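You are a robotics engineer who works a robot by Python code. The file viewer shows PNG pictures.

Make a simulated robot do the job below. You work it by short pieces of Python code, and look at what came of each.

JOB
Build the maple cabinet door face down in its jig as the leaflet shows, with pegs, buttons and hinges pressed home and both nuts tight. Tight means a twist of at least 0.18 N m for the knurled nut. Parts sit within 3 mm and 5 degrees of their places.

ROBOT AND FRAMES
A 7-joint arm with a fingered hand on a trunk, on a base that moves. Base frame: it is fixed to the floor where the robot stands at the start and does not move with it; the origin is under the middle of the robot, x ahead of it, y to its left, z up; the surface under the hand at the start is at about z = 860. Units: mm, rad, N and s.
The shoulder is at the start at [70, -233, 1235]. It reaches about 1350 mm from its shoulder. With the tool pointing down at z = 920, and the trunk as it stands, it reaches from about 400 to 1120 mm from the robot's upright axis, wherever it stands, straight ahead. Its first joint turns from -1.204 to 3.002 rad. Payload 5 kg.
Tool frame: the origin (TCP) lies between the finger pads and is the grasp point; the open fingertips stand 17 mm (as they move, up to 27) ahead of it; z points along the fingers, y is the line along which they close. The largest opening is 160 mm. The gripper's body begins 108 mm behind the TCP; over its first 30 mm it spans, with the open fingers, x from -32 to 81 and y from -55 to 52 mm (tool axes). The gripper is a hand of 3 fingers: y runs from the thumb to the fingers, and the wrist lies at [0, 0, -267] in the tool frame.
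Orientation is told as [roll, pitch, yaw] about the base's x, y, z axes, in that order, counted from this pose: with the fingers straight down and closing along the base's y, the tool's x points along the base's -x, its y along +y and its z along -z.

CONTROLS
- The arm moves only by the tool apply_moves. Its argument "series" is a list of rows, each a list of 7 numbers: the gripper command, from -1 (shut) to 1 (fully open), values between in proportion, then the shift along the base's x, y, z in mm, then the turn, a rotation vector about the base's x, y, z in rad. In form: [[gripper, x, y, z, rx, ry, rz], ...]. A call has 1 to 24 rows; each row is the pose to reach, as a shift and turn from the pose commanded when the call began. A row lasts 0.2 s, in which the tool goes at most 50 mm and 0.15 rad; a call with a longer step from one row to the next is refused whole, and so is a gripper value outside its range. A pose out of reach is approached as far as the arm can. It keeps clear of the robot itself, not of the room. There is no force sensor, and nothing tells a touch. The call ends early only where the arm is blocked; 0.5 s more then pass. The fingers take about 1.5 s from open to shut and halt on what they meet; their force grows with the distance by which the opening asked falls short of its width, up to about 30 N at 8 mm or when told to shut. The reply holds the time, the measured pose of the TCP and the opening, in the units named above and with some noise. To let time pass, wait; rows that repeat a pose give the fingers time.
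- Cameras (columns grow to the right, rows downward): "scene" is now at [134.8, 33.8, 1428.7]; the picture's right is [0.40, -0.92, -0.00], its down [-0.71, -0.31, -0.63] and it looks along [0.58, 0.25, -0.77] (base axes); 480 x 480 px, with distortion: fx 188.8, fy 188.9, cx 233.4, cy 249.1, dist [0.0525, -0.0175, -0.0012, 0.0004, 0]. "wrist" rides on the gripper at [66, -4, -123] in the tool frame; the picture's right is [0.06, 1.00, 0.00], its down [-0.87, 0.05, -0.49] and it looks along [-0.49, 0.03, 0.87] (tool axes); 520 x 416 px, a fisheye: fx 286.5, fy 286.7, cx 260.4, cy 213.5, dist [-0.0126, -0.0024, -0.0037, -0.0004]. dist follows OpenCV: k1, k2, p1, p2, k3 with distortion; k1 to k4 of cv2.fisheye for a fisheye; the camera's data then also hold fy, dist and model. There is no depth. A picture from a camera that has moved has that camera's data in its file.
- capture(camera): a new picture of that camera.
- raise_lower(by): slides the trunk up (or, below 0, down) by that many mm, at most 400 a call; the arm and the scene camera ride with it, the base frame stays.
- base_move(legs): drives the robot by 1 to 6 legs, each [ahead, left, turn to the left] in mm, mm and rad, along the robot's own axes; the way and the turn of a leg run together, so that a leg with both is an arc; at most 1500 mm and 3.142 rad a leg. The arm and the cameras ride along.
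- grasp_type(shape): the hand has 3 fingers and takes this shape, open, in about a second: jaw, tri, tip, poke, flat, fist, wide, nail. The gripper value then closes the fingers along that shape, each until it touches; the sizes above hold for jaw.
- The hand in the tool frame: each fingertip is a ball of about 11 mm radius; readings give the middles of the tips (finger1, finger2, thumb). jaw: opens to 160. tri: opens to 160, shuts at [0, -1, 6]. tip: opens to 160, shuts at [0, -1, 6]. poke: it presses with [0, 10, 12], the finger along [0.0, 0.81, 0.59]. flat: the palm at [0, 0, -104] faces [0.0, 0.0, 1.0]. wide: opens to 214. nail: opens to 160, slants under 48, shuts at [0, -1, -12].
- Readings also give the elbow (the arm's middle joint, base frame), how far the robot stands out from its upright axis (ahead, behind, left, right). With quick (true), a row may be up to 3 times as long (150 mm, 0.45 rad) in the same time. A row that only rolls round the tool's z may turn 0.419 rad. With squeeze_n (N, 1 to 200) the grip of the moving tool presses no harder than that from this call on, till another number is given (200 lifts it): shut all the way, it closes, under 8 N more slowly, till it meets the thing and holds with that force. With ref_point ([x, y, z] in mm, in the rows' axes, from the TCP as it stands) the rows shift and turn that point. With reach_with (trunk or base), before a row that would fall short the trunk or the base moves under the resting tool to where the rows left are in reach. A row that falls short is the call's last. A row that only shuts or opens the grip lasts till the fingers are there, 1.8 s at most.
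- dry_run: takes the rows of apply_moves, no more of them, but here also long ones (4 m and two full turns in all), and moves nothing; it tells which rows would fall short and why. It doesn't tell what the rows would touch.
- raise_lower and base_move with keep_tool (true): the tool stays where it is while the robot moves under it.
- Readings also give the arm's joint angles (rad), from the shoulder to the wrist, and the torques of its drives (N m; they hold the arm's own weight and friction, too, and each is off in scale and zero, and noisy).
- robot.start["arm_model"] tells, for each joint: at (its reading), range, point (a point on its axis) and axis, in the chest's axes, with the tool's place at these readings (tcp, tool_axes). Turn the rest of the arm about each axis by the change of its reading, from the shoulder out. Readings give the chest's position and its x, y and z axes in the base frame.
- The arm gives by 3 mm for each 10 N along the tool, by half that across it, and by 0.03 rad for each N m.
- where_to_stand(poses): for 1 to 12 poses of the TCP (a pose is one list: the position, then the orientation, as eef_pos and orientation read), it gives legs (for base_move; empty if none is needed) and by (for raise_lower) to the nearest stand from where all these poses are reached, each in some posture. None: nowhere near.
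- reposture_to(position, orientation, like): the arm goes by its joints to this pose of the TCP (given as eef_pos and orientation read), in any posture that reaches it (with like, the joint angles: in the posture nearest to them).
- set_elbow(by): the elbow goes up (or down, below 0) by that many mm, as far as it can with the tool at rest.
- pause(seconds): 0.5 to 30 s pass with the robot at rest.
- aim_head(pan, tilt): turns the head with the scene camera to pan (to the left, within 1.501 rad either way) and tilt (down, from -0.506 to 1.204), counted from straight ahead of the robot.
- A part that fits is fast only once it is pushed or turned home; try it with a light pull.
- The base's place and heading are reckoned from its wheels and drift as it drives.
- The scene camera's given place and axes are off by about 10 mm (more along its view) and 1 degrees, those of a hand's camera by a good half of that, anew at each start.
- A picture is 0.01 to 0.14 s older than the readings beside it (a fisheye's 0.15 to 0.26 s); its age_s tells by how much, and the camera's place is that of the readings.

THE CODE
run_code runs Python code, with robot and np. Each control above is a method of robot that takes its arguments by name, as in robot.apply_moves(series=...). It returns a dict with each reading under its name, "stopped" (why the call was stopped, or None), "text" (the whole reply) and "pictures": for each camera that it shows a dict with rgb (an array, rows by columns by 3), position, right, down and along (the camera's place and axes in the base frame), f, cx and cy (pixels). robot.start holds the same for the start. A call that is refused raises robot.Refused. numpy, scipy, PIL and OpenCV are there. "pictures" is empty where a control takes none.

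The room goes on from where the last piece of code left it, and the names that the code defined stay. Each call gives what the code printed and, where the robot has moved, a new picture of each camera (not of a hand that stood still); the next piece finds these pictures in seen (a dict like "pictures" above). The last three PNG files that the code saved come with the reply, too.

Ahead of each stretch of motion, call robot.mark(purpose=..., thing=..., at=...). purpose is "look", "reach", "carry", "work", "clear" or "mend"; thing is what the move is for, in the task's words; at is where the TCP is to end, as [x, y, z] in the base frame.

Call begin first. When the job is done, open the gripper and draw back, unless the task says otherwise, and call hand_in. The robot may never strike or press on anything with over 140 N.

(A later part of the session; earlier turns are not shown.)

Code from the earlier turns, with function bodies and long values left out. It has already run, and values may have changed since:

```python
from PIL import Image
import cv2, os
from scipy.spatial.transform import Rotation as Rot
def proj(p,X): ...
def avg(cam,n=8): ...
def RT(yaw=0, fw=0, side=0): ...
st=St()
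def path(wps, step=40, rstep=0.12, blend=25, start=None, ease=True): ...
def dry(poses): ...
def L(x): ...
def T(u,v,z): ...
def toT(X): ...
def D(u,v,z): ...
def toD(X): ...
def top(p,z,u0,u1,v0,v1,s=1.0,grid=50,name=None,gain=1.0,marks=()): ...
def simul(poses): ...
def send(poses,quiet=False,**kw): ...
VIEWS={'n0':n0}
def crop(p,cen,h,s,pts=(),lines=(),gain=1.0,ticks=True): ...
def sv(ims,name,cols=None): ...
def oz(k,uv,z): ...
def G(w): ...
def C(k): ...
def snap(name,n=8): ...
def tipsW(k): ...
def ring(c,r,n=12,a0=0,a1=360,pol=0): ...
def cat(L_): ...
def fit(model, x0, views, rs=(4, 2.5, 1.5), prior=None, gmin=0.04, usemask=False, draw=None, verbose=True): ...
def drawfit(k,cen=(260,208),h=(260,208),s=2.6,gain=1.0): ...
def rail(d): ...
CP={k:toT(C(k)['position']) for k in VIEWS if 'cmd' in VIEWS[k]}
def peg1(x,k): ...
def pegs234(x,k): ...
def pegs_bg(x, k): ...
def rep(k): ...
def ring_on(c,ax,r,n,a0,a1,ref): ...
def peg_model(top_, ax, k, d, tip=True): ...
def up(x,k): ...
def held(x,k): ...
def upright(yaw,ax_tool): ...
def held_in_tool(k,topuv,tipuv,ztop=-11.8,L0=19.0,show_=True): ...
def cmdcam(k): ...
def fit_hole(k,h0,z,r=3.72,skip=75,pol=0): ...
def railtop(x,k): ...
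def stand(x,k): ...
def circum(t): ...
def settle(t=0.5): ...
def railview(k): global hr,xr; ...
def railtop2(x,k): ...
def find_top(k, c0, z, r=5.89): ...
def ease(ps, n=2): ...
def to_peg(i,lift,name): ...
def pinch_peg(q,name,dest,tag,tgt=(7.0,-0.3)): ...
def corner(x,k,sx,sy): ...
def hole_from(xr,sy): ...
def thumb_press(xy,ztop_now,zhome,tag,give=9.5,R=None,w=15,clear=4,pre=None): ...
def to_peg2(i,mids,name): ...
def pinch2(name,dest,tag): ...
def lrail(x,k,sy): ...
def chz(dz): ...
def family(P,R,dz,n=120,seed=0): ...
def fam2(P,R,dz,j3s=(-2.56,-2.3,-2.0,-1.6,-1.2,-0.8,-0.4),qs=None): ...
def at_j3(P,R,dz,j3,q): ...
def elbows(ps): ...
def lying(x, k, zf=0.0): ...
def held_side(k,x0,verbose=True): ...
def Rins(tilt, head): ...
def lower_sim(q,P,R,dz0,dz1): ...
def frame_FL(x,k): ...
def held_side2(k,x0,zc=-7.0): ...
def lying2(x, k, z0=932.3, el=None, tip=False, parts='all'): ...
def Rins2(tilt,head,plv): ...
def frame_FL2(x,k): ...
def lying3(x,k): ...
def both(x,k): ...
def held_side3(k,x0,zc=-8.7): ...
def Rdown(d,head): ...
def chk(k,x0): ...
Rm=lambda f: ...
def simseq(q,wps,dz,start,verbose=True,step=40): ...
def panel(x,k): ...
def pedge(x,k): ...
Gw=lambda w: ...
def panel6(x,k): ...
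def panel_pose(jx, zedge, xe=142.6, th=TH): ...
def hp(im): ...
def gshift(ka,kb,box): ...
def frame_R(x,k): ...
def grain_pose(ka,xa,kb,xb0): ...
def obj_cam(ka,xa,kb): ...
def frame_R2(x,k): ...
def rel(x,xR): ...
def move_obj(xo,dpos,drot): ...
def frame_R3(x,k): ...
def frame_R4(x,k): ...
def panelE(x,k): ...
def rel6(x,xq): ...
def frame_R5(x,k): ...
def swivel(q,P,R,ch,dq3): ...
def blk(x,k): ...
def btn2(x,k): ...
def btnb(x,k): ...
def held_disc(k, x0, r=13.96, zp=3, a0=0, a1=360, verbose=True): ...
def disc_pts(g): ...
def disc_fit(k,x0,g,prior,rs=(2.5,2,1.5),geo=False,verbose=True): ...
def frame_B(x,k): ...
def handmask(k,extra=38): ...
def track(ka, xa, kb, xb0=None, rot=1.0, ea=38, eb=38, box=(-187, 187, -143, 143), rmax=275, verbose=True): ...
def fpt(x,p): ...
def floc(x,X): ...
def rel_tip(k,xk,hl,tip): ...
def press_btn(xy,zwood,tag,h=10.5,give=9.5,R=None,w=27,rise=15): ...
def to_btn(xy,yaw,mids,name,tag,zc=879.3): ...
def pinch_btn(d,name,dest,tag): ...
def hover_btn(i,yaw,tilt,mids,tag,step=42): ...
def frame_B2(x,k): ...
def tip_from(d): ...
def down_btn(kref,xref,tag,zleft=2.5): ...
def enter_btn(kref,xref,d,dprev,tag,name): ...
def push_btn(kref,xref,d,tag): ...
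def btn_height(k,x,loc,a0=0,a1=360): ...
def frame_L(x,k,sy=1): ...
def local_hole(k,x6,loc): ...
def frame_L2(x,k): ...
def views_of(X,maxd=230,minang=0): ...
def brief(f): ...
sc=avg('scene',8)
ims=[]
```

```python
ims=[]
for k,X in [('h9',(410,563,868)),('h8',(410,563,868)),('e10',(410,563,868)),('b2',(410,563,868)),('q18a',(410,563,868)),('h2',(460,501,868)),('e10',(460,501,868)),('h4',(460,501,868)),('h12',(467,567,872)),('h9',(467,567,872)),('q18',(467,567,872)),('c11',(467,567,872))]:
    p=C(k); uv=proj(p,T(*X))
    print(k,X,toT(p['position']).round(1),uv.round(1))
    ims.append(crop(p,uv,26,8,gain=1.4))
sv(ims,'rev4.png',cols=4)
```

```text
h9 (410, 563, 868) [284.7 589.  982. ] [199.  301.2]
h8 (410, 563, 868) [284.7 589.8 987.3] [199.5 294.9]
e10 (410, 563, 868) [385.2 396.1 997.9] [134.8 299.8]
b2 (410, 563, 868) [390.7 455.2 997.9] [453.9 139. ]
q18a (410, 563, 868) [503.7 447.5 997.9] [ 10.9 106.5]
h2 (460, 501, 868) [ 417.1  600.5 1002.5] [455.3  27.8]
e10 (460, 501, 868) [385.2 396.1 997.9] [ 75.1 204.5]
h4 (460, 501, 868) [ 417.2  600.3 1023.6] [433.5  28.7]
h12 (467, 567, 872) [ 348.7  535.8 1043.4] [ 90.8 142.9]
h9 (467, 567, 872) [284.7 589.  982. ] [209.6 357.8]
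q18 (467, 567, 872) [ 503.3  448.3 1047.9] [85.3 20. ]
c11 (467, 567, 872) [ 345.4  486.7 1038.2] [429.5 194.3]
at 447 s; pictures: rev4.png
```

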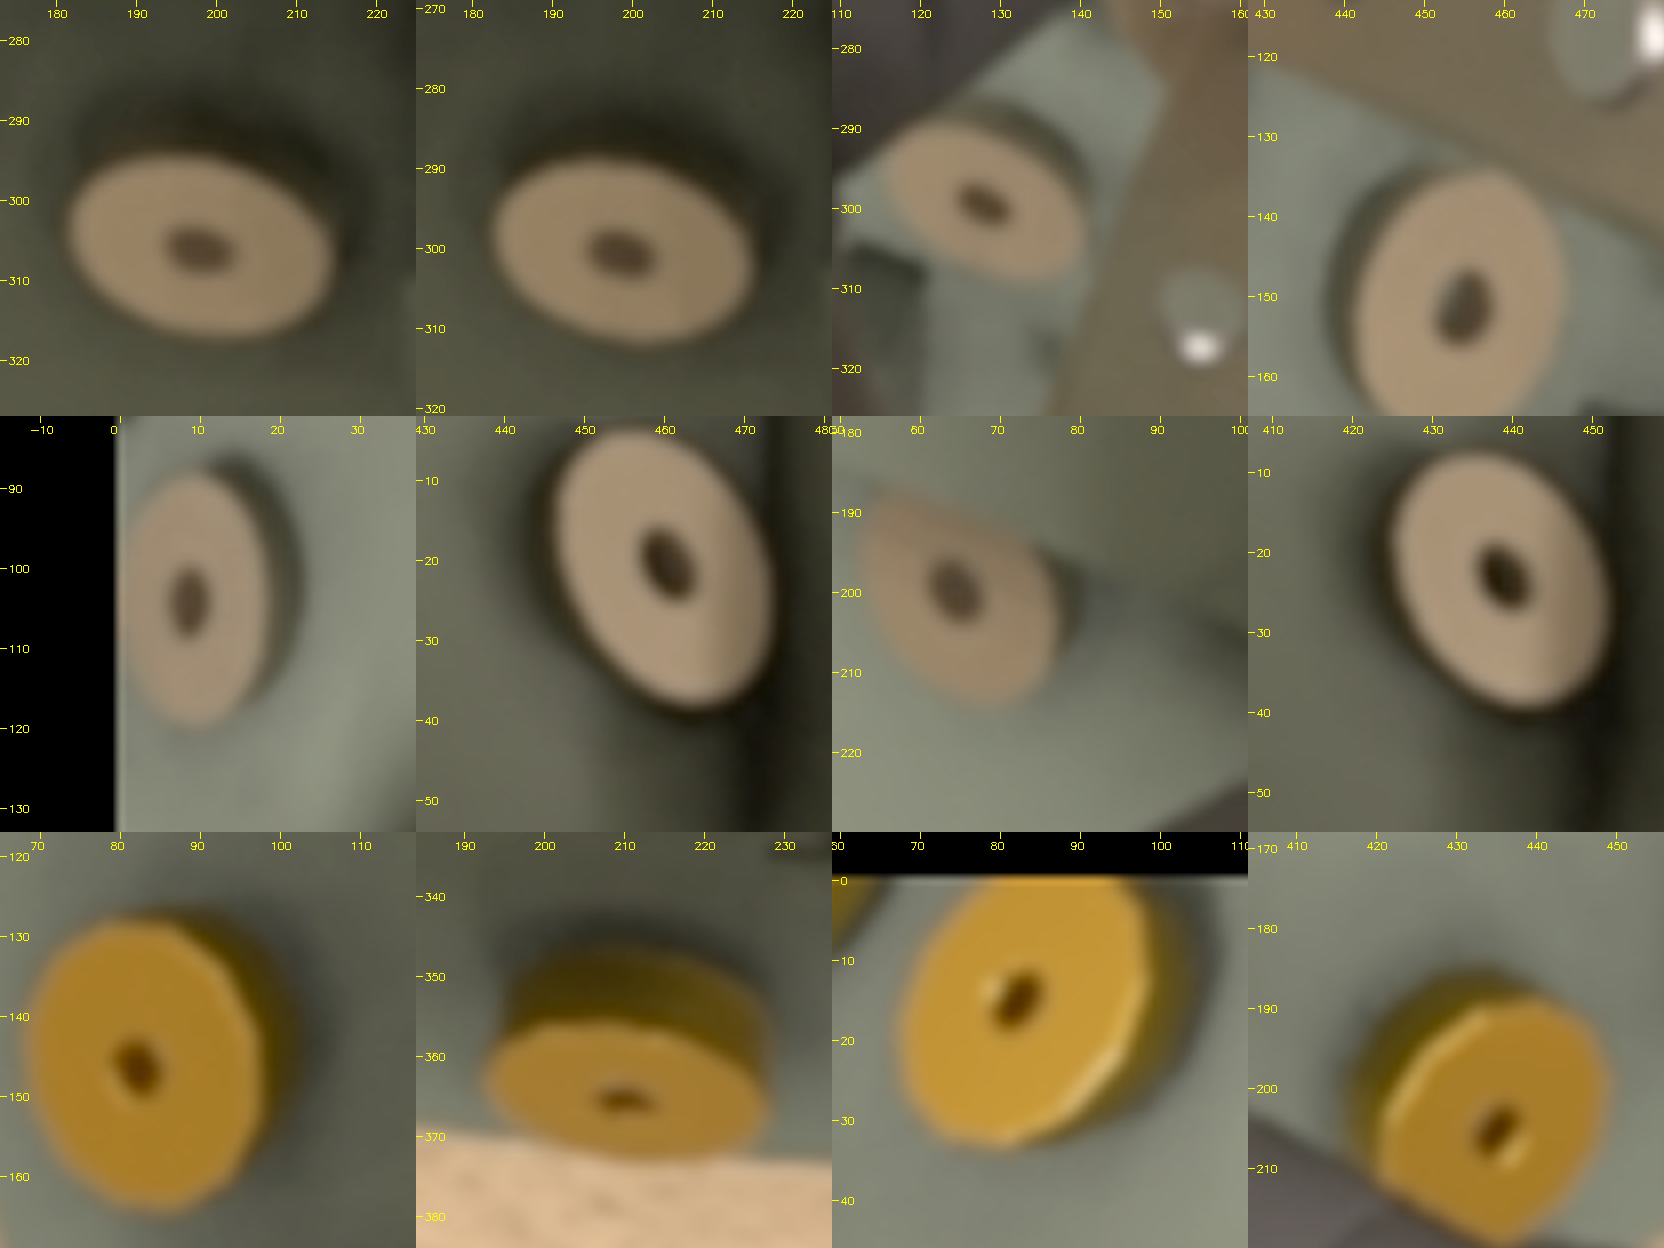

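```python
def boxl(u0,u1,v0,v1,z0,z1):
    c=[(u0,v0),(u1,v0),(u1,v1),(u0,v1),(u0,v0)]
    ls=[np.array([T(a,b,z) for (a0,b0),(a1,b1) in zip(c[:-1],c[1:]) for a,b in np.linspace((a0,b0),(a1,b1),8)]) for z in (z0,z1)]
    ls+=[np.array([T(a,b,z) for z in np.linspace(z0,z1,5)]) for a,b in c[:4]]
    return ls
def cyll(u,v,r,z0,z1):
    a=np.linspace(0,2*np.pi,40)
    return [np.array([T(u+r*np.cos(t),v+r*np.sin(t),z) for t in a]) for z in (z0,z1)]
OB=dict(block=(277,506,384,486.5,866.3,881),plate2=(364,418,497,523,877.5,880),arm2=(384,399,519,533,880,940),
        plate1=(294,349,497,523,877.5,880),arm1=(314,329,519,533,880,940),
        side1=(377,400,579,585,866.3,899),side2=(377,400,603,609,866.3,899),stop=(420,426,580,610,866.3,892))
CY=dict(cup2=(391,519,17.3,866.3,878),cup1=(321,519,17.3,866.3,878),nut1=(468,568,13,866.3,877),nut2=(467,610,13,866.3,877),wA=(464,499.6,10,866.3,870.3),wB=(412,562.5,10,866.3,870.3))
def alll():
    ls=[]
    for b in OB.values(): ls+=boxl(*b)
    for c in CY.values(): ls+=cyll(*c)
    return ls
ims=[]
for k in ['q18','h12','h4','b5']:
    p=C(k); uv=proj(p,T(430,545,875))
    ims.append(crop(p,uv,(115,115),3.6,lines=alll(),gain=1.3))
sv(ims,'rev5.png',cols=2)
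for k in ['b1','b2','b3','e10','e12','q18a']:
    r=VIEWS[k]['read']; print(k,r['width'],r['fingertips'])
```

```text
b1 31.1 [[15.4, 26.3, -12.1], [-14.7, 26.5, -12.0], [-0.3, -27.8, -12.9]]
b2 26.6 [[14.7, 23.7, -12.3], [-15.7, 23.9, -12.1], [0.2, -25.6, -12.3]]
b3 20.1 [[14.9, 19.0, -13.0], [-14.9, 18.5, -13.6], [0.1, -20.8, -13.4]]
e10 27.4 [[14.6, 24.2, -12.0], [-15.2, 24.2, -12.0], [-0.5, -25.4, -13.2]]
e12 16.9 [[15.1, 18.9, -11.8], [-14.7, 19.1, -11.8], [-0.9, -21.5, -13.0]]
q18a 9.8 [[14.6, 16.4, -11.9], [-14.7, 13.3, -12.6], [0.0, -15.7, -14.4]]
at 447 s; pictures: rev5.png
```

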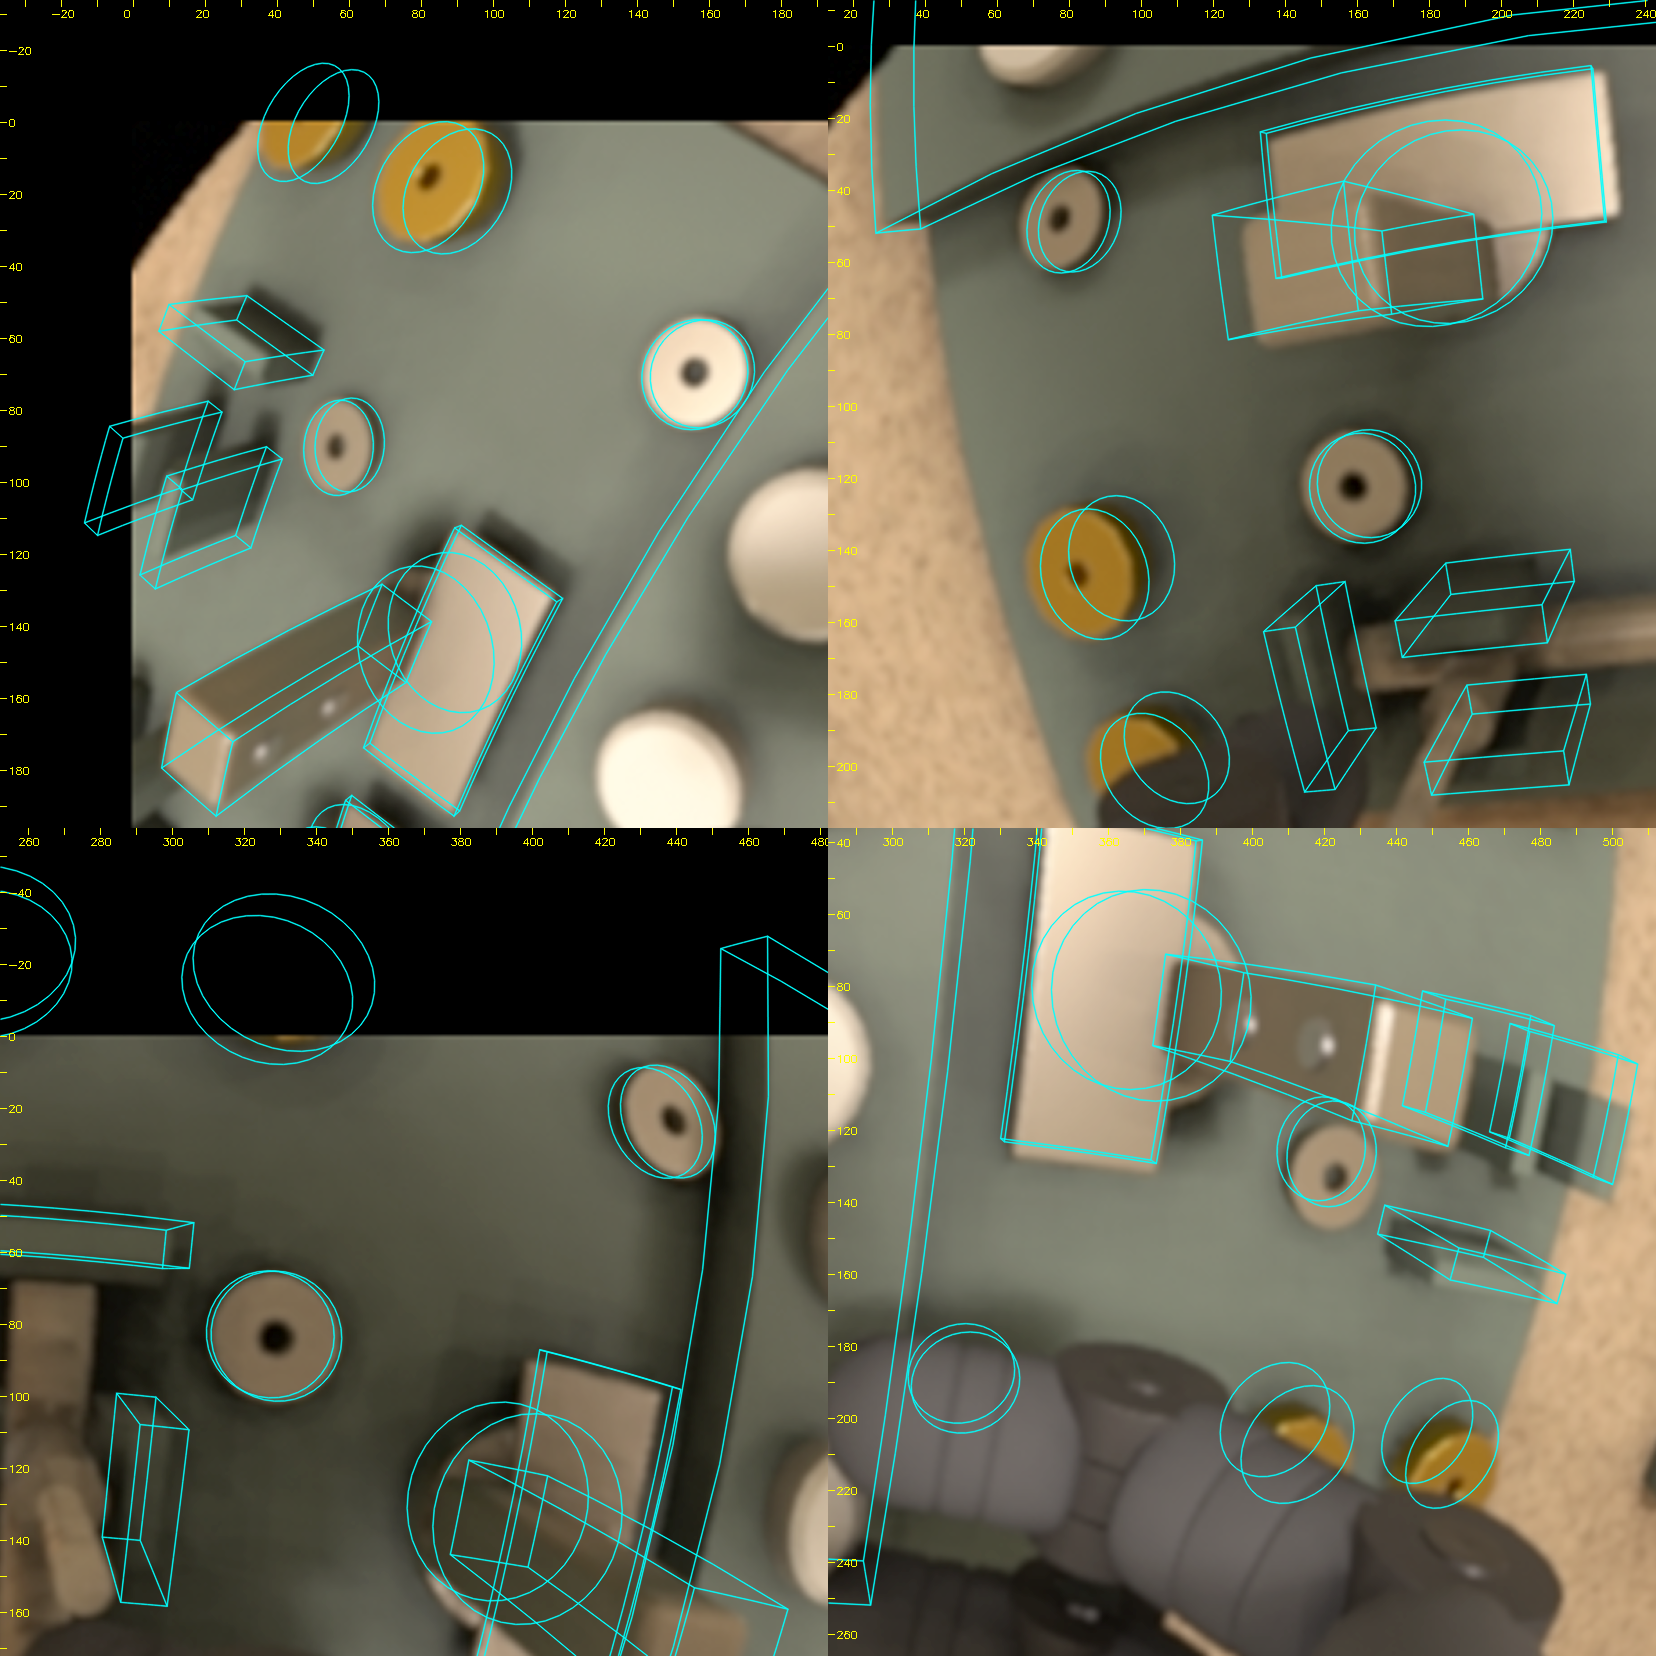

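```python
OB['stop']=(420,426,580,610,866.3,887); OB['side1']=(377,400,579,585,866.3,894); OB['side2']=(377,400,603,609,866.3,894); OB['arm2']=(383,399,518,534,880,938)
CY['nut1']=(468.5,568.5,13,866.3,877.5)
def handpts(w):
    yt=w/2+10.6
    P=[];Rr=[];lab=[]
    def chain(js,rs,name):
        for i in range(len(js)-1):
            for t in np.linspace(0,1,7):
                P.append(np.array(js[i])*(1-t)+np.array(js[i+1])*t);Rr.append(rs[i]*(1-t)+rs[i+1]*t);lab.append(f'{name}{i}')
    for sx,nm in ((15,'fa'),(-15,'fb')):
        chain([(sx,yt,-12),(sx,yt+26,-22),(sx,65+(yt-24)*0.6,-56),(sx,40,-104)],[10.6,12,15,16],nm)
    chain([(0,-yt-1,-13.3),(0,-yt-27,-23),(0,-75-(yt-24)*0.6,-56),(0,-42,-104)],[11.6,12.5,15,16],'th')
    return np.array(P),np.array(Rr),lab
MT=np.array([toD(e) for e in np.eye(3)]).T   # base->table directions
def clear_of(posT,R,w,skip=(),ob=None,cy=None,detail=False):
    ob=OB if ob is None else ob; cy=CY if cy is None else cy
    P,Rr,lab=handpts(w)
    X=np.array(posT)+(MT@R@P.T).T
    out=[]
    for n,(u0,u1,v0,v1,z0,z1) in ob.items():
        if n in skip: continue
        d=np.linalg.norm(np.maximum(np.maximum(np.array([u0,v0,z0])-X,X-np.array([u1,v1,z1])),0),axis=1)-Rr
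        i=d.argmin(); out.append((d[i],n,lab[i]))
    for n,(u,v,r,z0,z1) in cy.items():
        if n in skip: continue
        d=np.hypot(np.maximum(np.hypot(X[:,0]-u,X[:,1]-v)-r,0),np.maximum(X[:,2]-z1,0))-Rr
        i=d.argmin(); out.append((d[i],n,lab[i]))
    out.sort()
    return out if detail else out[0]
def grasp_clear(W,yawd,skip,w=24,oy=3):
    R=RT(np.radians(yawd)); pos=np.array([W[0],W[1],864.8])-(MT@R@np.array([0,oy,0]))
    c=min(clear_of(pos,R,w,skip),clear_of(pos,R,10,skip))
    # tray edge: tips must stand on the tray
    P,Rr,lab=handpts(w); X=pos+(MT@R@P.T).T
    e=min(505-X[i,0] for i in (0,21,42))
    return min(c,(e+3,'edge',''))
for nm,W0_,skip in (('A',(464,499.6),('wA',)),('B',(412,562.5),('wA','wB'))):
    res=[]
    for u in range(410,490,3):
        for v in range(500,566,3):
            for y in range(-130,210,10):
                c=grasp_clear((u,v),y,skip)
                if c[0]>2.5: res.append((round(np.hypot(u-W0_[0],v-W0_[1]),0),round(c[0],1),u,v,y,c[1],c[2]))
    print(nm,len(res))
    for y in range(-130,210,10):
        r=[x for x in res if x[4]==y]
        if r: print(y,'best',max(r,key=lambda x:x[1]),'nearest',min(r))
```

```text
A 30
-10 best (np.float64(21.0), np.float64(2.8), 479, 515, -10, 'edge', '') nearest (np.float64(21.0), np.float64(2.8), 479, 515, -10, 'edge', '')
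30 best (np.float64(39.0), np.float64(2.9), 479, 536, 30, 'block', 'fa0') nearest (np.float64(39.0), np.float64(2.9), 479, 536, 30, 'block', 'fa0')
150 best (np.float64(37.0), np.float64(2.9), 467, 536, 150, 'block', 'fb0') nearest (np.float64(36.0), np.float64(2.8), 464, 536, 150, 'wB', 'th0')
160 best (np.float64(35.0), np.float64(6.2), 476, 533, 160, 'nut1', 'th0') nearest (np.float64(30.0), np.float64(3.0), 464, 530, 160, 'block', 'fb0')
170 best (np.float64(41.0), np.float64(3.4), 476, 539, 170, 'arm2', 'th2') nearest (np.float64(41.0), np.float64(3.4), 476, 539, 170, 'arm2', 'th2')
B 33
-10 best (np.float64(82.0), np.float64(2.8), 479, 515, -10, 'edge', '') nearest (np.float64(80.0), np.float64(2.7), 479, 518, -10, 'arm2', 'fa1')
30 best (np.float64(72.0), np.float64(2.9), 479, 536, 30, 'block', 'fa0') nearest (np.float64(72.0), np.float64(2.9), 479, 536, 30, 'block', 'fa0')
150 best (np.float64(58.0), np.float64(2.9), 464, 536, 150, 'block', 'fb0') nearest (np.float64(58.0), np.float64(2.9), 464, 536, 150, 'block', 'fb0')
160 best (np.float64(68.0), np.float64(6.4), 473, 533, 160, 'block', 'fb0') nearest (np.float64(28.0), np.float64(2.6), 428, 539, 160, 'cup2', 'th0')
170 best (np.float64(68.0), np.float64(3.4), 476, 539, 170, 'arm2', 'th2') nearest (np.float64(68.0), np.float64(3.4), 476, 539, 170, 'arm2', 'th2')
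at 447 s; pictures: none, as the robot has not moved
```

```python
def Rtilt(yawd,td):
    return RT(np.radians(yawd))@Rot.from_rotvec([-np.radians(td),0,0]).as_matrix()
def thumb_off(w): return np.array([0,-(w/2+11.6),-13.3])
def thumb_pose(W,yawd,td,w,zc=881.5):
    R=Rtilt(yawd,td); return np.array([W[0],W[1],zc])-MT@R@thumb_off(w),R
def drag_clear(W,yawd,td,w,skip):
    pos,R=thumb_pose(W,yawd,td,w)
    P,Rr,lab=handpts(w); X=pos+(MT@R@P.T).T
    o=clear_of(pos,R,w,skip,detail=True)
    return [(round(a,1),b,c) for a,b,c in o[:3]], round((X[:,2]-Rr).min(),1)
for w,td in ((24,18),(34,15),(44,13)):
    for y in (120,130,140,150):
        print('A',w,td,y,drag_clear((464,500.5),y,td,w,('wA',)))
for y in (130,140,150,160):
    for W in ((466,515),(470,533)):
        print('A',W,y,drag_clear(W,y,15,34,('wA',)))
for y in (165,170,175,180,185):
    print('B',y,drag_clear((412,562.5),y,12,34,('wA','wB')))
for W in ((430,553),(450,543),(470,533)):
    for y in (160,170): print('B',W,y,drag_clear(W,y,12,34,('wA','wB')))
for W in ((466,531),(468,532),(470,533),(472,533),(474,533)):
    print(W,[(y,grasp_clear(W,y,('wA',))) for y in (156,160,164)])
```

```text
A 24 18 120 ([(np.float64(2.4), 'block', 'th0'), (np.float64(17.4), 'plate2', 'th1'), (np.float64(18.0), 'nut1', 'th1')], np.float64(869.9))
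A 24 18 130 ([(np.float64(2.4), 'block', 'th0'), (np.float64(11.3), 'plate2', 'th1'), (np.float64(13.9), 'arm2', 'th1')], np.float64(869.9))
A 24 18 140 ([(np.float64(2.4), 'block', 'th0'), (np.float64(4.0), 'arm2', 'th1'), (np.float64(6.0), 'plate2', 'th1')], np.float64(869.9))
A 24 18 150 ([(np.float64(-3.1), 'arm2', 'th1'), (np.float64(2.4), 'block', 'th0'), (np.float64(2.6), 'plate2', 'th1')], np.float64(869.9))
A 34 15 120 ([(np.float64(2.4), 'block', 'th0'), (np.float64(18.4), 'plate2', 'th1'), (np.float64(19.8), 'nut1', 'th1')], np.float64(869.9))
A 34 15 130 ([(np.float64(2.4), 'block', 'th0'), (np.float64(12.7), 'plate2', 'th1'), (np.float64(14.8), 'arm2', 'th1')], np.float64(869.9))
A 34 15 140 ([(np.float64(2.4), 'block', 'th0'), (np.float64(5.9), 'arm2', 'th1'), (np.float64(8.1), 'plate2', 'th1')], np.float64(869.9))
A 34 15 150 ([(np.float64(-0.2), 'arm2', 'th1'), (np.float64(2.4), 'block', 'th0'), (np.float64(5.2), 'plate2', 'th1')], np.float64(869.9))
A 44 13 120 ([(np.float64(2.4), 'block', 'th0'), (np.float64(19.0), 'plate2', 'th1'), (np.float64(20.9), 'nut1', 'th1')], np.float64(869.9))
A 44 13 130 ([(np.float64(2.4), 'block', 'th0'), (np.float64(13.8), 'plate2', 'th1'), (np.float64(15.9), 'arm2', 'th1')], np.float64(869.9))
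A 44 13 140 ([(np.float64(2.4), 'block', 'th0'), (np.float64(8.0), 'arm2', 'th1'), (np.float64(9.6), 'plate2', 'th1')], np.float64(869.9))
A 44 13 150 ([(np.float64(2.4), 'arm2', 'th1'), (np.float64(2.4), 'block', 'th0'), (np.float64(6.8), 'plate2', 'th1')], np.float64(869.9))
A (466, 515) 130 ([(np.float64(3.2), 'block', 'fb0'), (np.float64(13.4), 'nut1', 'th1'), (np.float64(16.1), 'stop', 'th1')], np.float64(869.9))
A (470, 533) 130 ([(np.float64(-1.6), 'nut1', 'th0'), (np.float64(3.2), 'block', 'fb0'), (np.float64(7.7), 'stop', 'th1')], np.float64(869.9))
A (466, 515) 140 ([(np.float64(3.2), 'block', 'fb0'), (np.float64(14.1), 'arm2', 'th1'), (np.float64(14.8), 'plate2', 'th1')], np.float64(869.9))
A (470, 533) 140 ([(np.float64(2.3), 'nut1', 'th0'), (np.float64(3.2), 'block', 'fb0'), (np.float64(8.6), 'stop', 'th1')], np.float64(869.9))
A (466, 515) 150 ([(np.float64(3.2), 'block', 'fb0'), (np.float64(4.5), 'arm2', 'th1'), (np.float64(9.4), 'plate2', 'th1')], np.float64(869.9))
A (470, 533) 150 ([(np.float64(5.0), 'block', 'fb0'), (np.float64(5.7), 'nut1', 'th0'), (np.float64(13.2), 'stop', 'th1')], np.float64(869.9))
A (466, 515) 160 ([(np.float64(-2.4), 'arm2', 'th1'), (np.float64(4.5), 'block', 'fb0'), (np.float64(5.3), 'plate2', 'th1')], np.float64(869.9))
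A (470, 533) 160 ([(np.float64(8.5), 'nut1', 'th0'), (np.float64(10.1), 'arm2', 'th1'), (np.float64(11.4), 'block', 'fb0')], np.float64(869.9))
B 165 ([(np.float64(-6.3), 'side1', 'th1'), (np.float64(3.8), 'nut1', 'fa0'), (np.float64(7.6), 'stop', 'th0')], np.float64(869.9))
B 170 ([(np.float64(-3.1), 'side1', 'th1'), (np.float64(3.8), 'nut1', 'fa0'), (np.float64(7.6), 'stop', 'th0')], np.float64(869.9))
B 175 ([(np.float64(0.1), 'side1', 'th1'), (np.float64(3.8), 'nut1', 'fa0'), (np.float64(7.6), 'stop', 'th0')], np.float64(869.9))
B 180 ([(np.float64(3.3), 'side1', 'th1'), (np.float64(3.8), 'nut1', 'fa0'), (np.float64(7.6), 'stop', 'th0')], np.float64(869.9))
B 185 ([(np.float64(3.9), 'nut1', 'fa0'), (np.float64(5.6), 'side1', 'th0'), (np.float64(7.6), 'stop', 'th0')], np.float64(869.9))
B (430, 553) 160 ([(np.float64(-0.9), 'side1', 'th1'), (np.float64(9.8), 'stop', 'th0'), (np.float64(9.8), 'nut1', 'fa0')], np.float64(869.9))
B (430, 553) 170 ([(np.float64(5.7), 'side1', 'th1'), (np.float64(6.0), 'nut1', 'fa0'), (np.float64(11.3), 'arm2', 'th2')], np.float64(869.9))
B (450, 543) 160 ([(np.float64(7.3), 'nut1', 'th0'), (np.float64(8.9), 'side1', 'th1'), (np.float64(10.5), 'arm2', 'th2')], np.float64(869.9))
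B (450, 543) 170 ([(np.float64(2.4), 'arm2', 'th2'), (np.float64(7.3), 'nut1', 'th0'), (np.float64(13.0), 'cup2', 'th1')], np.float64(869.9))
B (470, 533) 160 ([(np.float64(8.7), 'nut1', 'th0'), (np.float64(9.8), 'block', 'fb0'), (np.float64(10.7), 'arm2', 'th1')], np.float64(869.9))
B (470, 533) 170 ([(np.float64(2.8), 'arm2', 'th1'), (np.float64(10.5), 'nut1', 'th0'), (np.float64(13.6), 'plate2', 'th1')], np.float64(869.9))
(466, 531) [(156, (np.float64(1.5533526040987802), 'block', 'fb0')), (160, (np.float64(3.903818404158617), 'block', 'fb0')), (164, (np.float64(0.2973766955199988), 'arm2', 'th2'))]
(468, 532) [(156, (np.float64(2.463492705195387), 'block', 'fb0')), (160, (np.float64(4.838896167432587), 'block', 'fb0')), (164, (np.float64(1.7687390420979945), 'arm2', 'th2'))]
(470, 533) [(156, (np.float64(3.384793650076986), 'block', 'fb0')), (160, (np.float64(5.492696040163937), 'wB', 'th0')), (164, (np.float64(3.3921216160901047), 'arm2', 'th2'))]
(472, 533) [(156, (np.float64(3.4633421844004033), 'block', 'fb0')), (160, (np.float64(5.882822374392575), 'wB', 'th0')), (164, (np.float64(4.0412579875605505), 'arm2', 'th2'))]
(474, 533) [(156, (np.float64(3.7905492115163444), 'block', 'fb0')), (160, (np.float64(6.364852241624533), 'wB', 'th0')), (164, (np.float64(4.553120615375315), 'arm2', 'th2'))]
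at 447 s; pictures: none, as the robot has not moved
```

```python
def pclear(ps,skip=(),sub=3):
    prev=(st.p,st.R,st.g); best=(1e9,)
    for i,q in enumerate(ps):
        for t in np.linspace(0,1,sub+1)[1:]:
            p=prev[0]*(1-t)+q[0]*t
            R=Rot.from_rotvec(Rot.from_matrix(q[1]@prev[1].T).as_rotvec()*t).as_matrix()@prev[1]
            g=prev[2]*(1-t)+q[2]*t
            c=clear_of(toT(p),R,(g+1)*80,skip)
            if c[0]<best[0]: best=(round(c[0],1),c[1],c[2],i)
        prev=q
    return best
posH,RH=thumb_pose((466,501),135,15,34,881.5+32)
print(posH)
p0=st.p.copy(); R0_=st.R.copy()
lift=[(p0+D(0,0,10),R0_,G(27)),(p0+D(0,0,28),R0_,G(28))]
Rm=Rtilt(125,12)
wps=[(p0+D(30,0,55),R0_,G(30)),(T(posH[0]-50,posH[1]-5,990),RH,G(34)),(T(posH[0],posH[1],960),RH,G(34)),(T(*posH),RH,G(34))]
ps=path(wps,step=44,rstep=0.14,blend=22,start=lift[-1])
print(len(ps),simul(lift+ps),pclear(lift+ps))
for q in ps: print(toT(q[0]).round(1),round(q[2],2))
print(dry(lift+ps[:22]) if len(ps)<=22 else '')
```

```text
[487.97 479.03 908.06]
17 (array([ 2.38,  0.56, -2.56,  1.64, -1.33,  0.53, -2.03]), np.float64(410.3079208093715), np.float64(0.021392924587473203)) (np.float64(12.5), 'arm2', 'th1', 18)
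[-118.8  466.5  974.2] -0.64
[-80.6 466.8 987.1] -0.62
[-37.2 467.4 987.4] -0.62
[  6.2 468.  987.6] -0.61
[ 49.7 468.6 987.9] -0.61
[ 93.1 469.2 988.1] -0.61
[136.5 469.8 988.3] -0.6
[179.9 470.4 988.6] -0.6
[223.3 471.  988.8] -0.59
[266.7 471.6 989.1] -0.59
[310.1 472.2 989.3] -0.59
[353.5 472.9 989.5] -0.58
[397.  473.5 989.8] -0.58
[439.3 474.6 986.5] -0.57
[476.  477.8 966.2] -0.57
[488.  479.  929.8] -0.57
[488.  479.  908.1] -0.57
every row is in reach
fingertips at the last pose, as now bent (base frame): [[615.0, -324.0, 926.0], [588.0, -311.0, 925.0], [622.0, -275.0, 917.0]]
{'stopped': None, 'text': 'every row is in reach\nfingertips at the last pose, as now bent (base frame): [[615.0, -324.0, 926.0], [588.0, -311.0, 925.0], [622.0, -275.0, 917.0]]', 'every row is in reach': '', 'fingertips at the last pose, as now bent (base frame)': [[615.0, -324.0, 926.0], [588.0, -311.0, 925.0], [622.0, -275.0, 917.0]], 'pictures': {}}
at 447 s; pictures: scene, wrist
```

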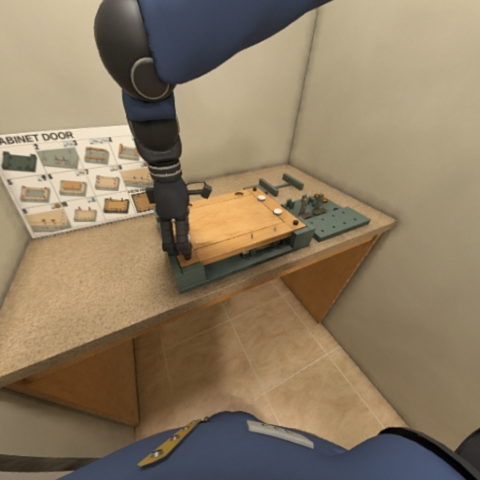

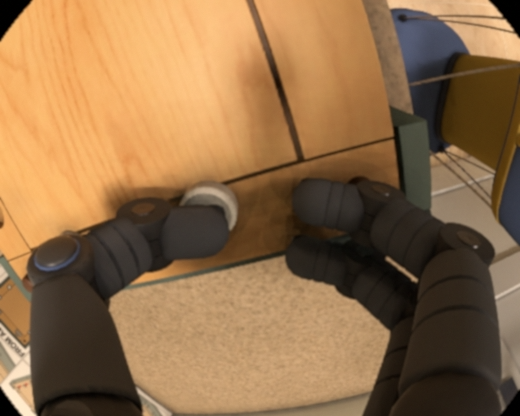

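```python
robot.mark(purpose='clear',thing='button',at=L(lift[-1][0]))
send(lift,quiet=True,squeeze_n=200)
robot.mark(purpose='reach',thing='first washer',at=L(T(*thumb_pose((464,500.5),135,15,34)[0])))
send(ps)
settle(); snap('w1',10); CP['w1']=toT(C('w1')['position'])
sv([crop(C('w1'),(260,208),(260,208),2.6,lines=alll(),gain=1.2)],'w1.png')
```

```text
t 451.8 cmd [487.97 479.03 908.06] read-cmd [-3.9  0.5 -0.2] fk-cmd [-5.7 -2.6 25.8] rot [-2.  2.  1.] w 32.3 elb 406.0 q [ 2.39  0.55 -2.56  1.65 -1.33  0.53 -2.02] tq [46.77, -13.0, 13.99, -8.18, -0.73, -0.11, 0.23]
w1 cam-cmd [-4.29  0.1  -2.09] read-cmd [-3.79  0.96 -0.26] fk-cmd [-5.28 -2.45 25.65] tips [[15.4, 27.4, -11.3], [-14.5, 27.1, -11.3], [0.0, -28.6, -13.3]] w 32.3
at 452 s; pictures: scene, wrist, w1.png
```

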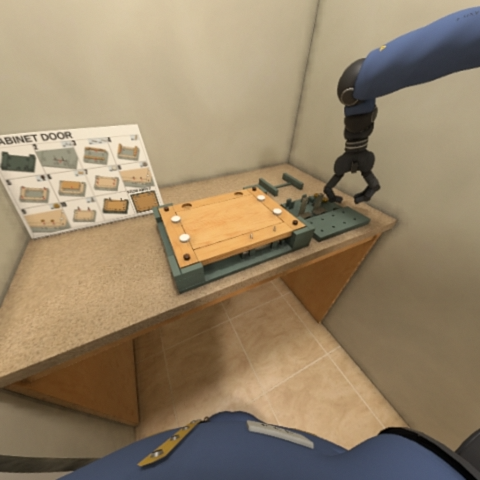

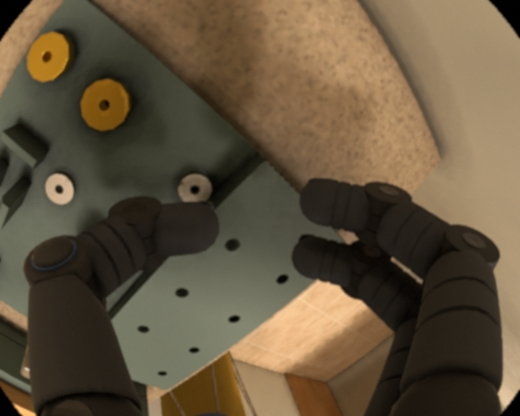

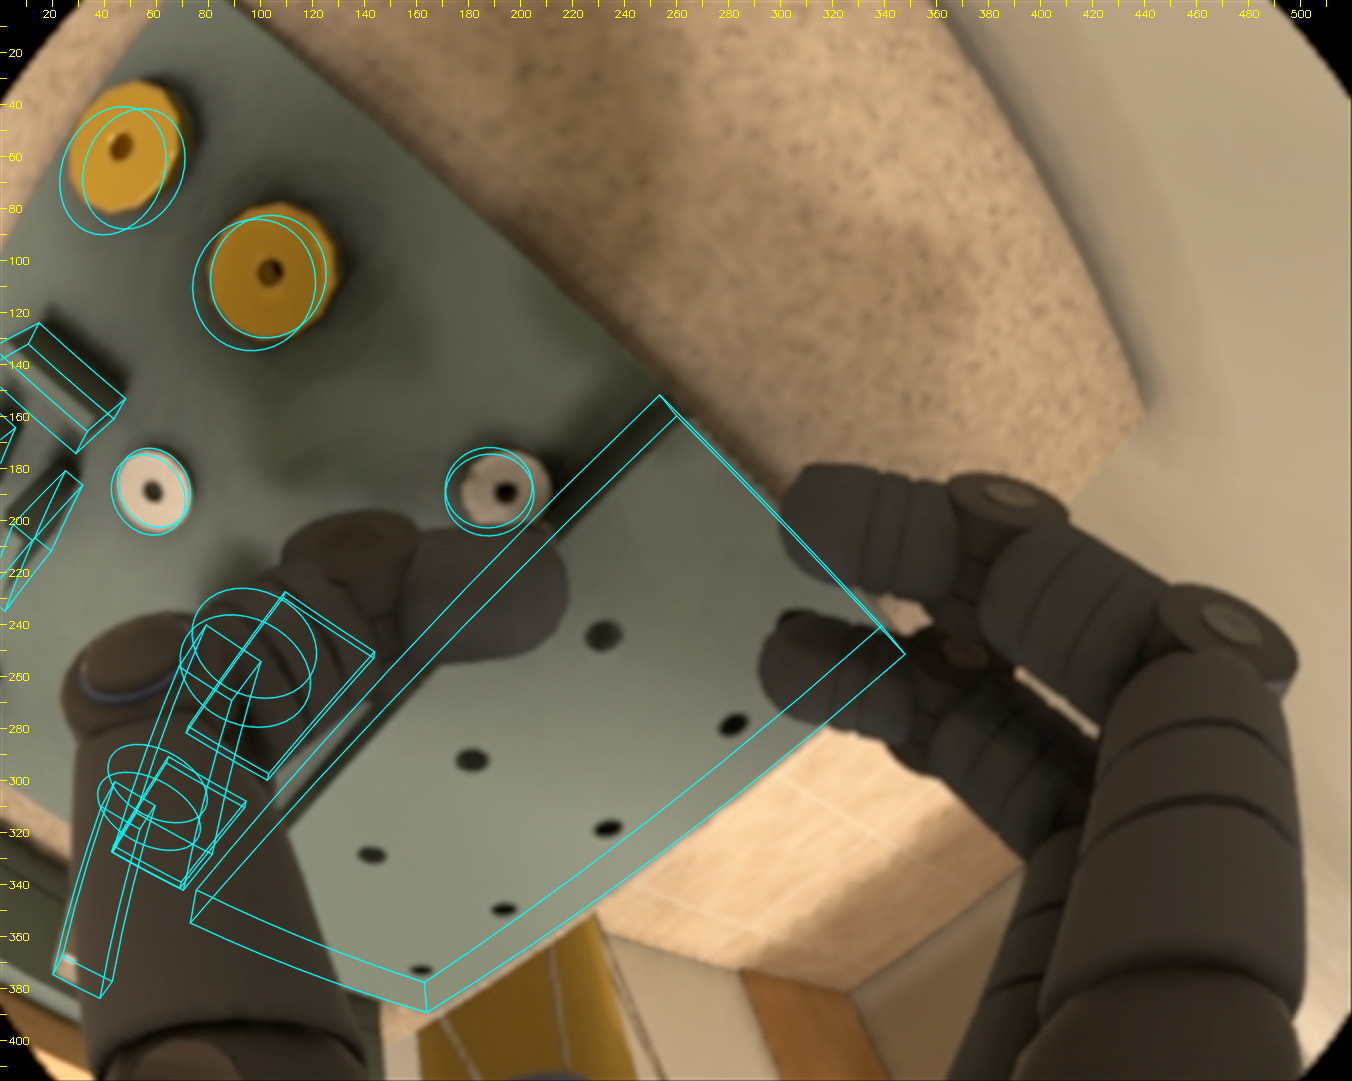

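```python
def m_w(a0=0,a1=360,z=870.3,hole=True):
    def m(x,k):
        L_=[ring((x[0],x[1],z),x[2],n=30,a0=a0,a1=a1)]
        if hole: L_.append(ring((x[0],x[1],z),x[3],n=12))
        return cat(L_)
    return m
print(oz('w1',(194.5,189),870.3),oz('w1',(58.5,189),870.3),oz('w1',(104,104.5),877.5),oz('w1',(46.5,56),877.5))
ims=[]
a=oz('w1',(194.5,189),870.3)
xA=fit(m_w(-50,160),[a[0],a[1],10,2.7],['w1'],rs=(3,2,1.5)); ims.append(drawfit('w1',(194,189),30,8,1.3))
b=oz('w1',(58.5,189),870.3)
xB=fit(m_w(),[b[0],b[1],10,2.7],['w1'],rs=(3,2,1.5)); ims.append(drawfit('w1',(58,189),30,8,1.3))
n=oz('w1',(104,104.5),877.5)
xN1=fit(m_w(z=877.5),[n[0],n[1],13,2.6],['w1'],rs=(3,2,1.5)); ims.append(drawfit('w1',(104,104),30,8,1.3))
n=oz('w1',(46.5,56),877.5)
xN2=fit(m_w(z=877.5),[n[0],n[1],13,2.6],['w1'],rs=(3,2,1.5)); ims.append(drawfit('w1',(46,56),30,8,1.3))
sv(ims,'w1f.png',cols=4)
sv([top(C('w1'),881,400,520,460,560,s=7,grid=10,gain=1.6),top(C('w1'),866.3,400,520,460,560,s=7,grid=10,gain=1.6)],'w1t.png')
print(tipsW('w1'))
```

```text
[467.17 497.43 870.3 ] [413.74 561.93 870.3 ] [472.89 567.2  877.5 ] [472.22 611.07 877.5 ]
fit [467.02 497.19   9.85   2.55] sd [0.05 0.06 0.05 0.06] n 42 med px 0.16
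fit [413.86 561.83   9.85   2.57] sd [0.05 0.05 0.04 0.06] n 42 med px 0.08
fit [472.71 567.2   13.08   2.68] sd [0.04 0.04 0.04 0.05] n 42 med px 0.1
fit [472.12 610.82  12.96   2.69] sd [0.04 0.05 0.04 0.06] n 42 med px 0.14
[[515.53 473.33 926.03]
 [494.23 452.35 925.98]
 [465.96 500.96 913.52]]
at 452 s; pictures: w1f.png, w1t.png
```

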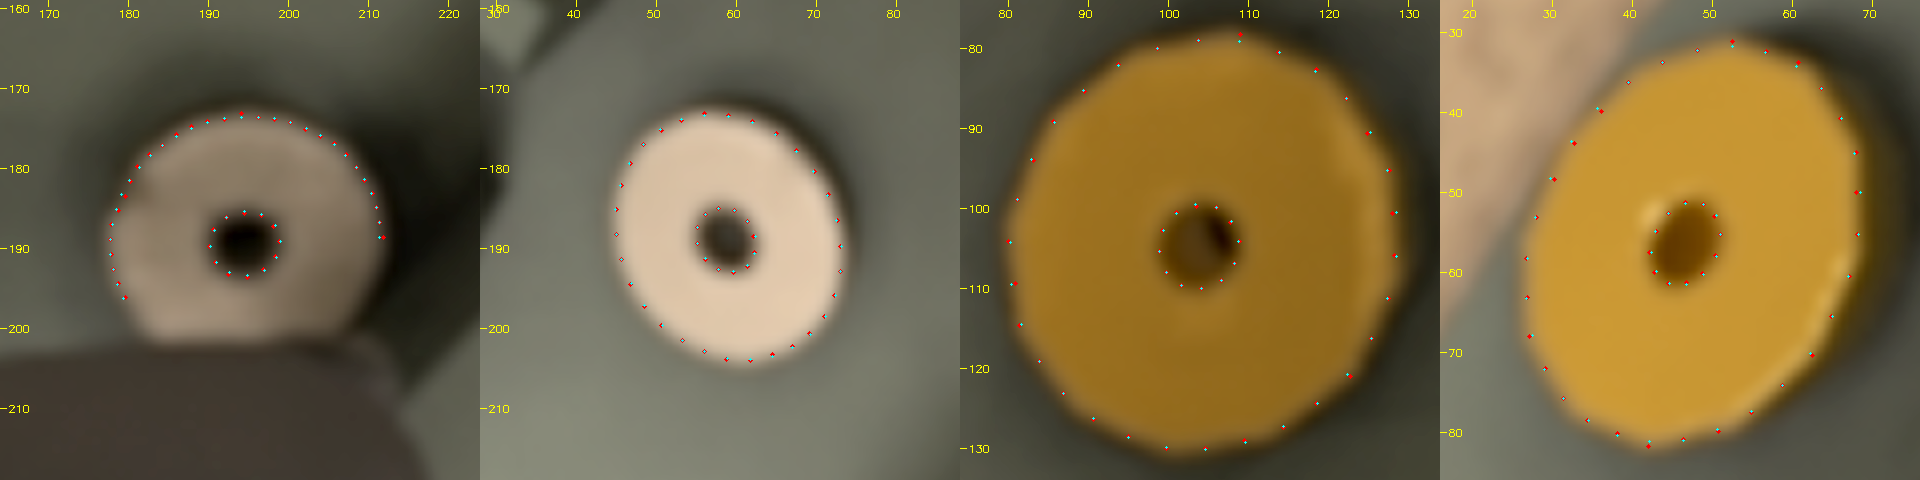

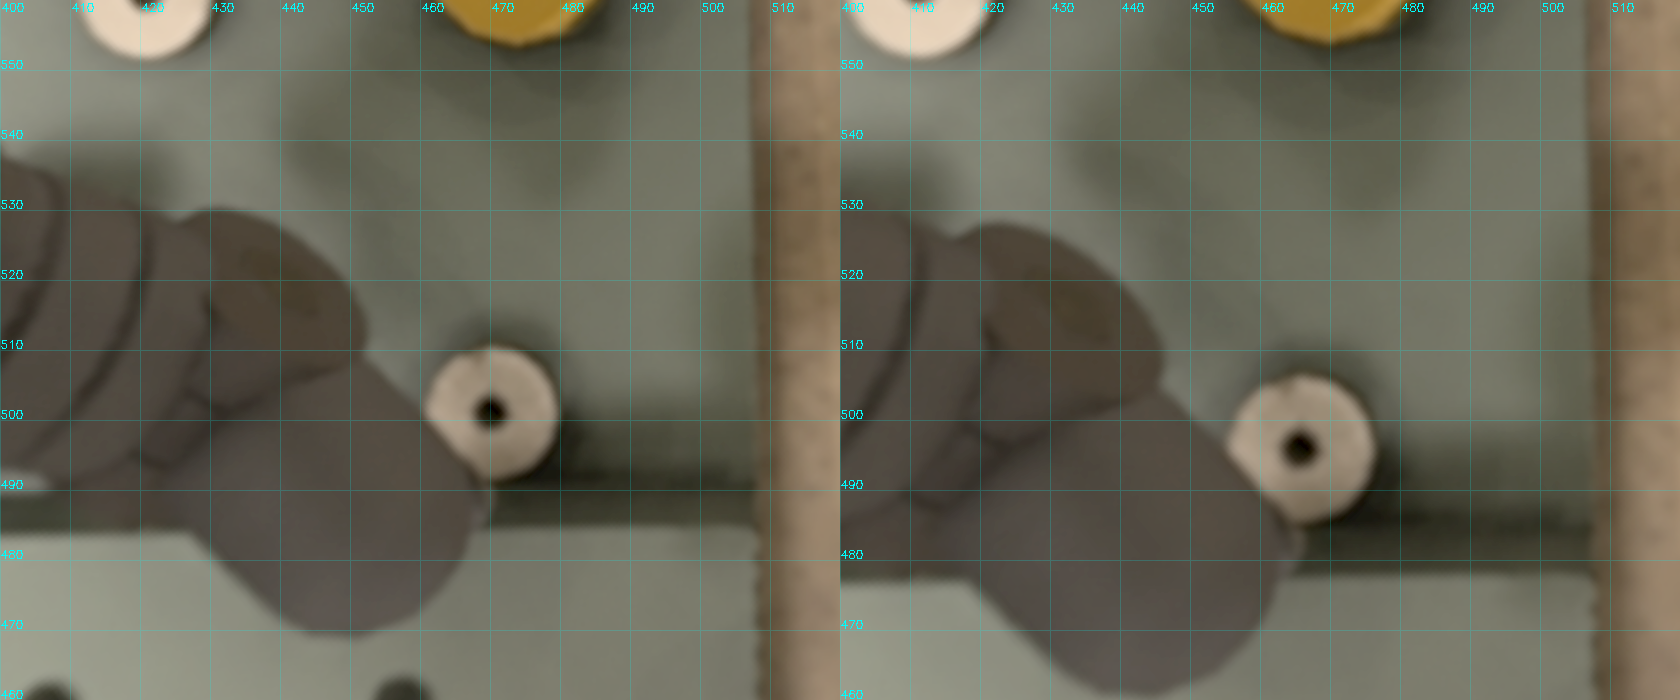

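```python
OBw={k:(b[0]+3,b[1]+3,b[2]-2,b[3]-2,b[4],b[5]) for k,b in OB.items()}
CYw={k:(c[0]+3,c[1]-2,)+c[2:] for k,c in CY.items()}
CYw['nut1']=(472.7,567.2,13.3,866.3,877.5);CYw['nut2']=(472.1,610.8,13.3,866.3,877.5);CYw['wB']=(413.9,561.8,10,866.3,870.3);CYw['wA']=(467,497.2,10,866.3,870.3)
OB0,CY0=OB,CY; OB,CY=OBw,CYw
WA=np.array([467.0,497.7])
rows=[]
for zc in (897,886,882,879.4):
    pos,R=thumb_pose(WA+(np.array([0,1.0]) if zc>890 else 0),135,15,34,zc); rows.append((T(*pos),R,G(34)))
print(pclear(rows,('wA',)))
send(rows)
settle(); snap('w2',10); CP['w2']=toT(C('w2')['position'])
print(tipsW('w2'))
sv([crop(C('w2'),(170,190),(150,110),4,lines=alll(),gain=1.4)],'w2.png')
```

```text
(np.float64(1.1), 'block', 'fb0', 3)
t 453.5 cmd [488.97 475.73 873.96] read-cmd [-5.   1.6  2.5] fk-cmd [-5.1 -1.5 28.1] rot [10.  8.  3.] w 33.1 elb 420.0 q [ 2.35  0.58 -2.56  1.67 -1.3   0.49 -1.99] tq [39.48, -11.36, 10.83, -5.04, -0.81, 0.24, 0.16]
w2 cam-cmd [-5.17  1.66  3.04] read-cmd [-4.9   1.54  2.74] fk-cmd [-5.54 -0.65 28.18] tips [[15.4, 27.4, -11.3], [-14.5, 27.1, -11.3], [-0.7, -27.2, -14.8]] w 32.9
[[516.67 469.89 891.68]
 [495.41 448.86 891.53]
 [467.16 496.35 881.62]]
at 454 s; pictures: scene, wrist, w2.png
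```

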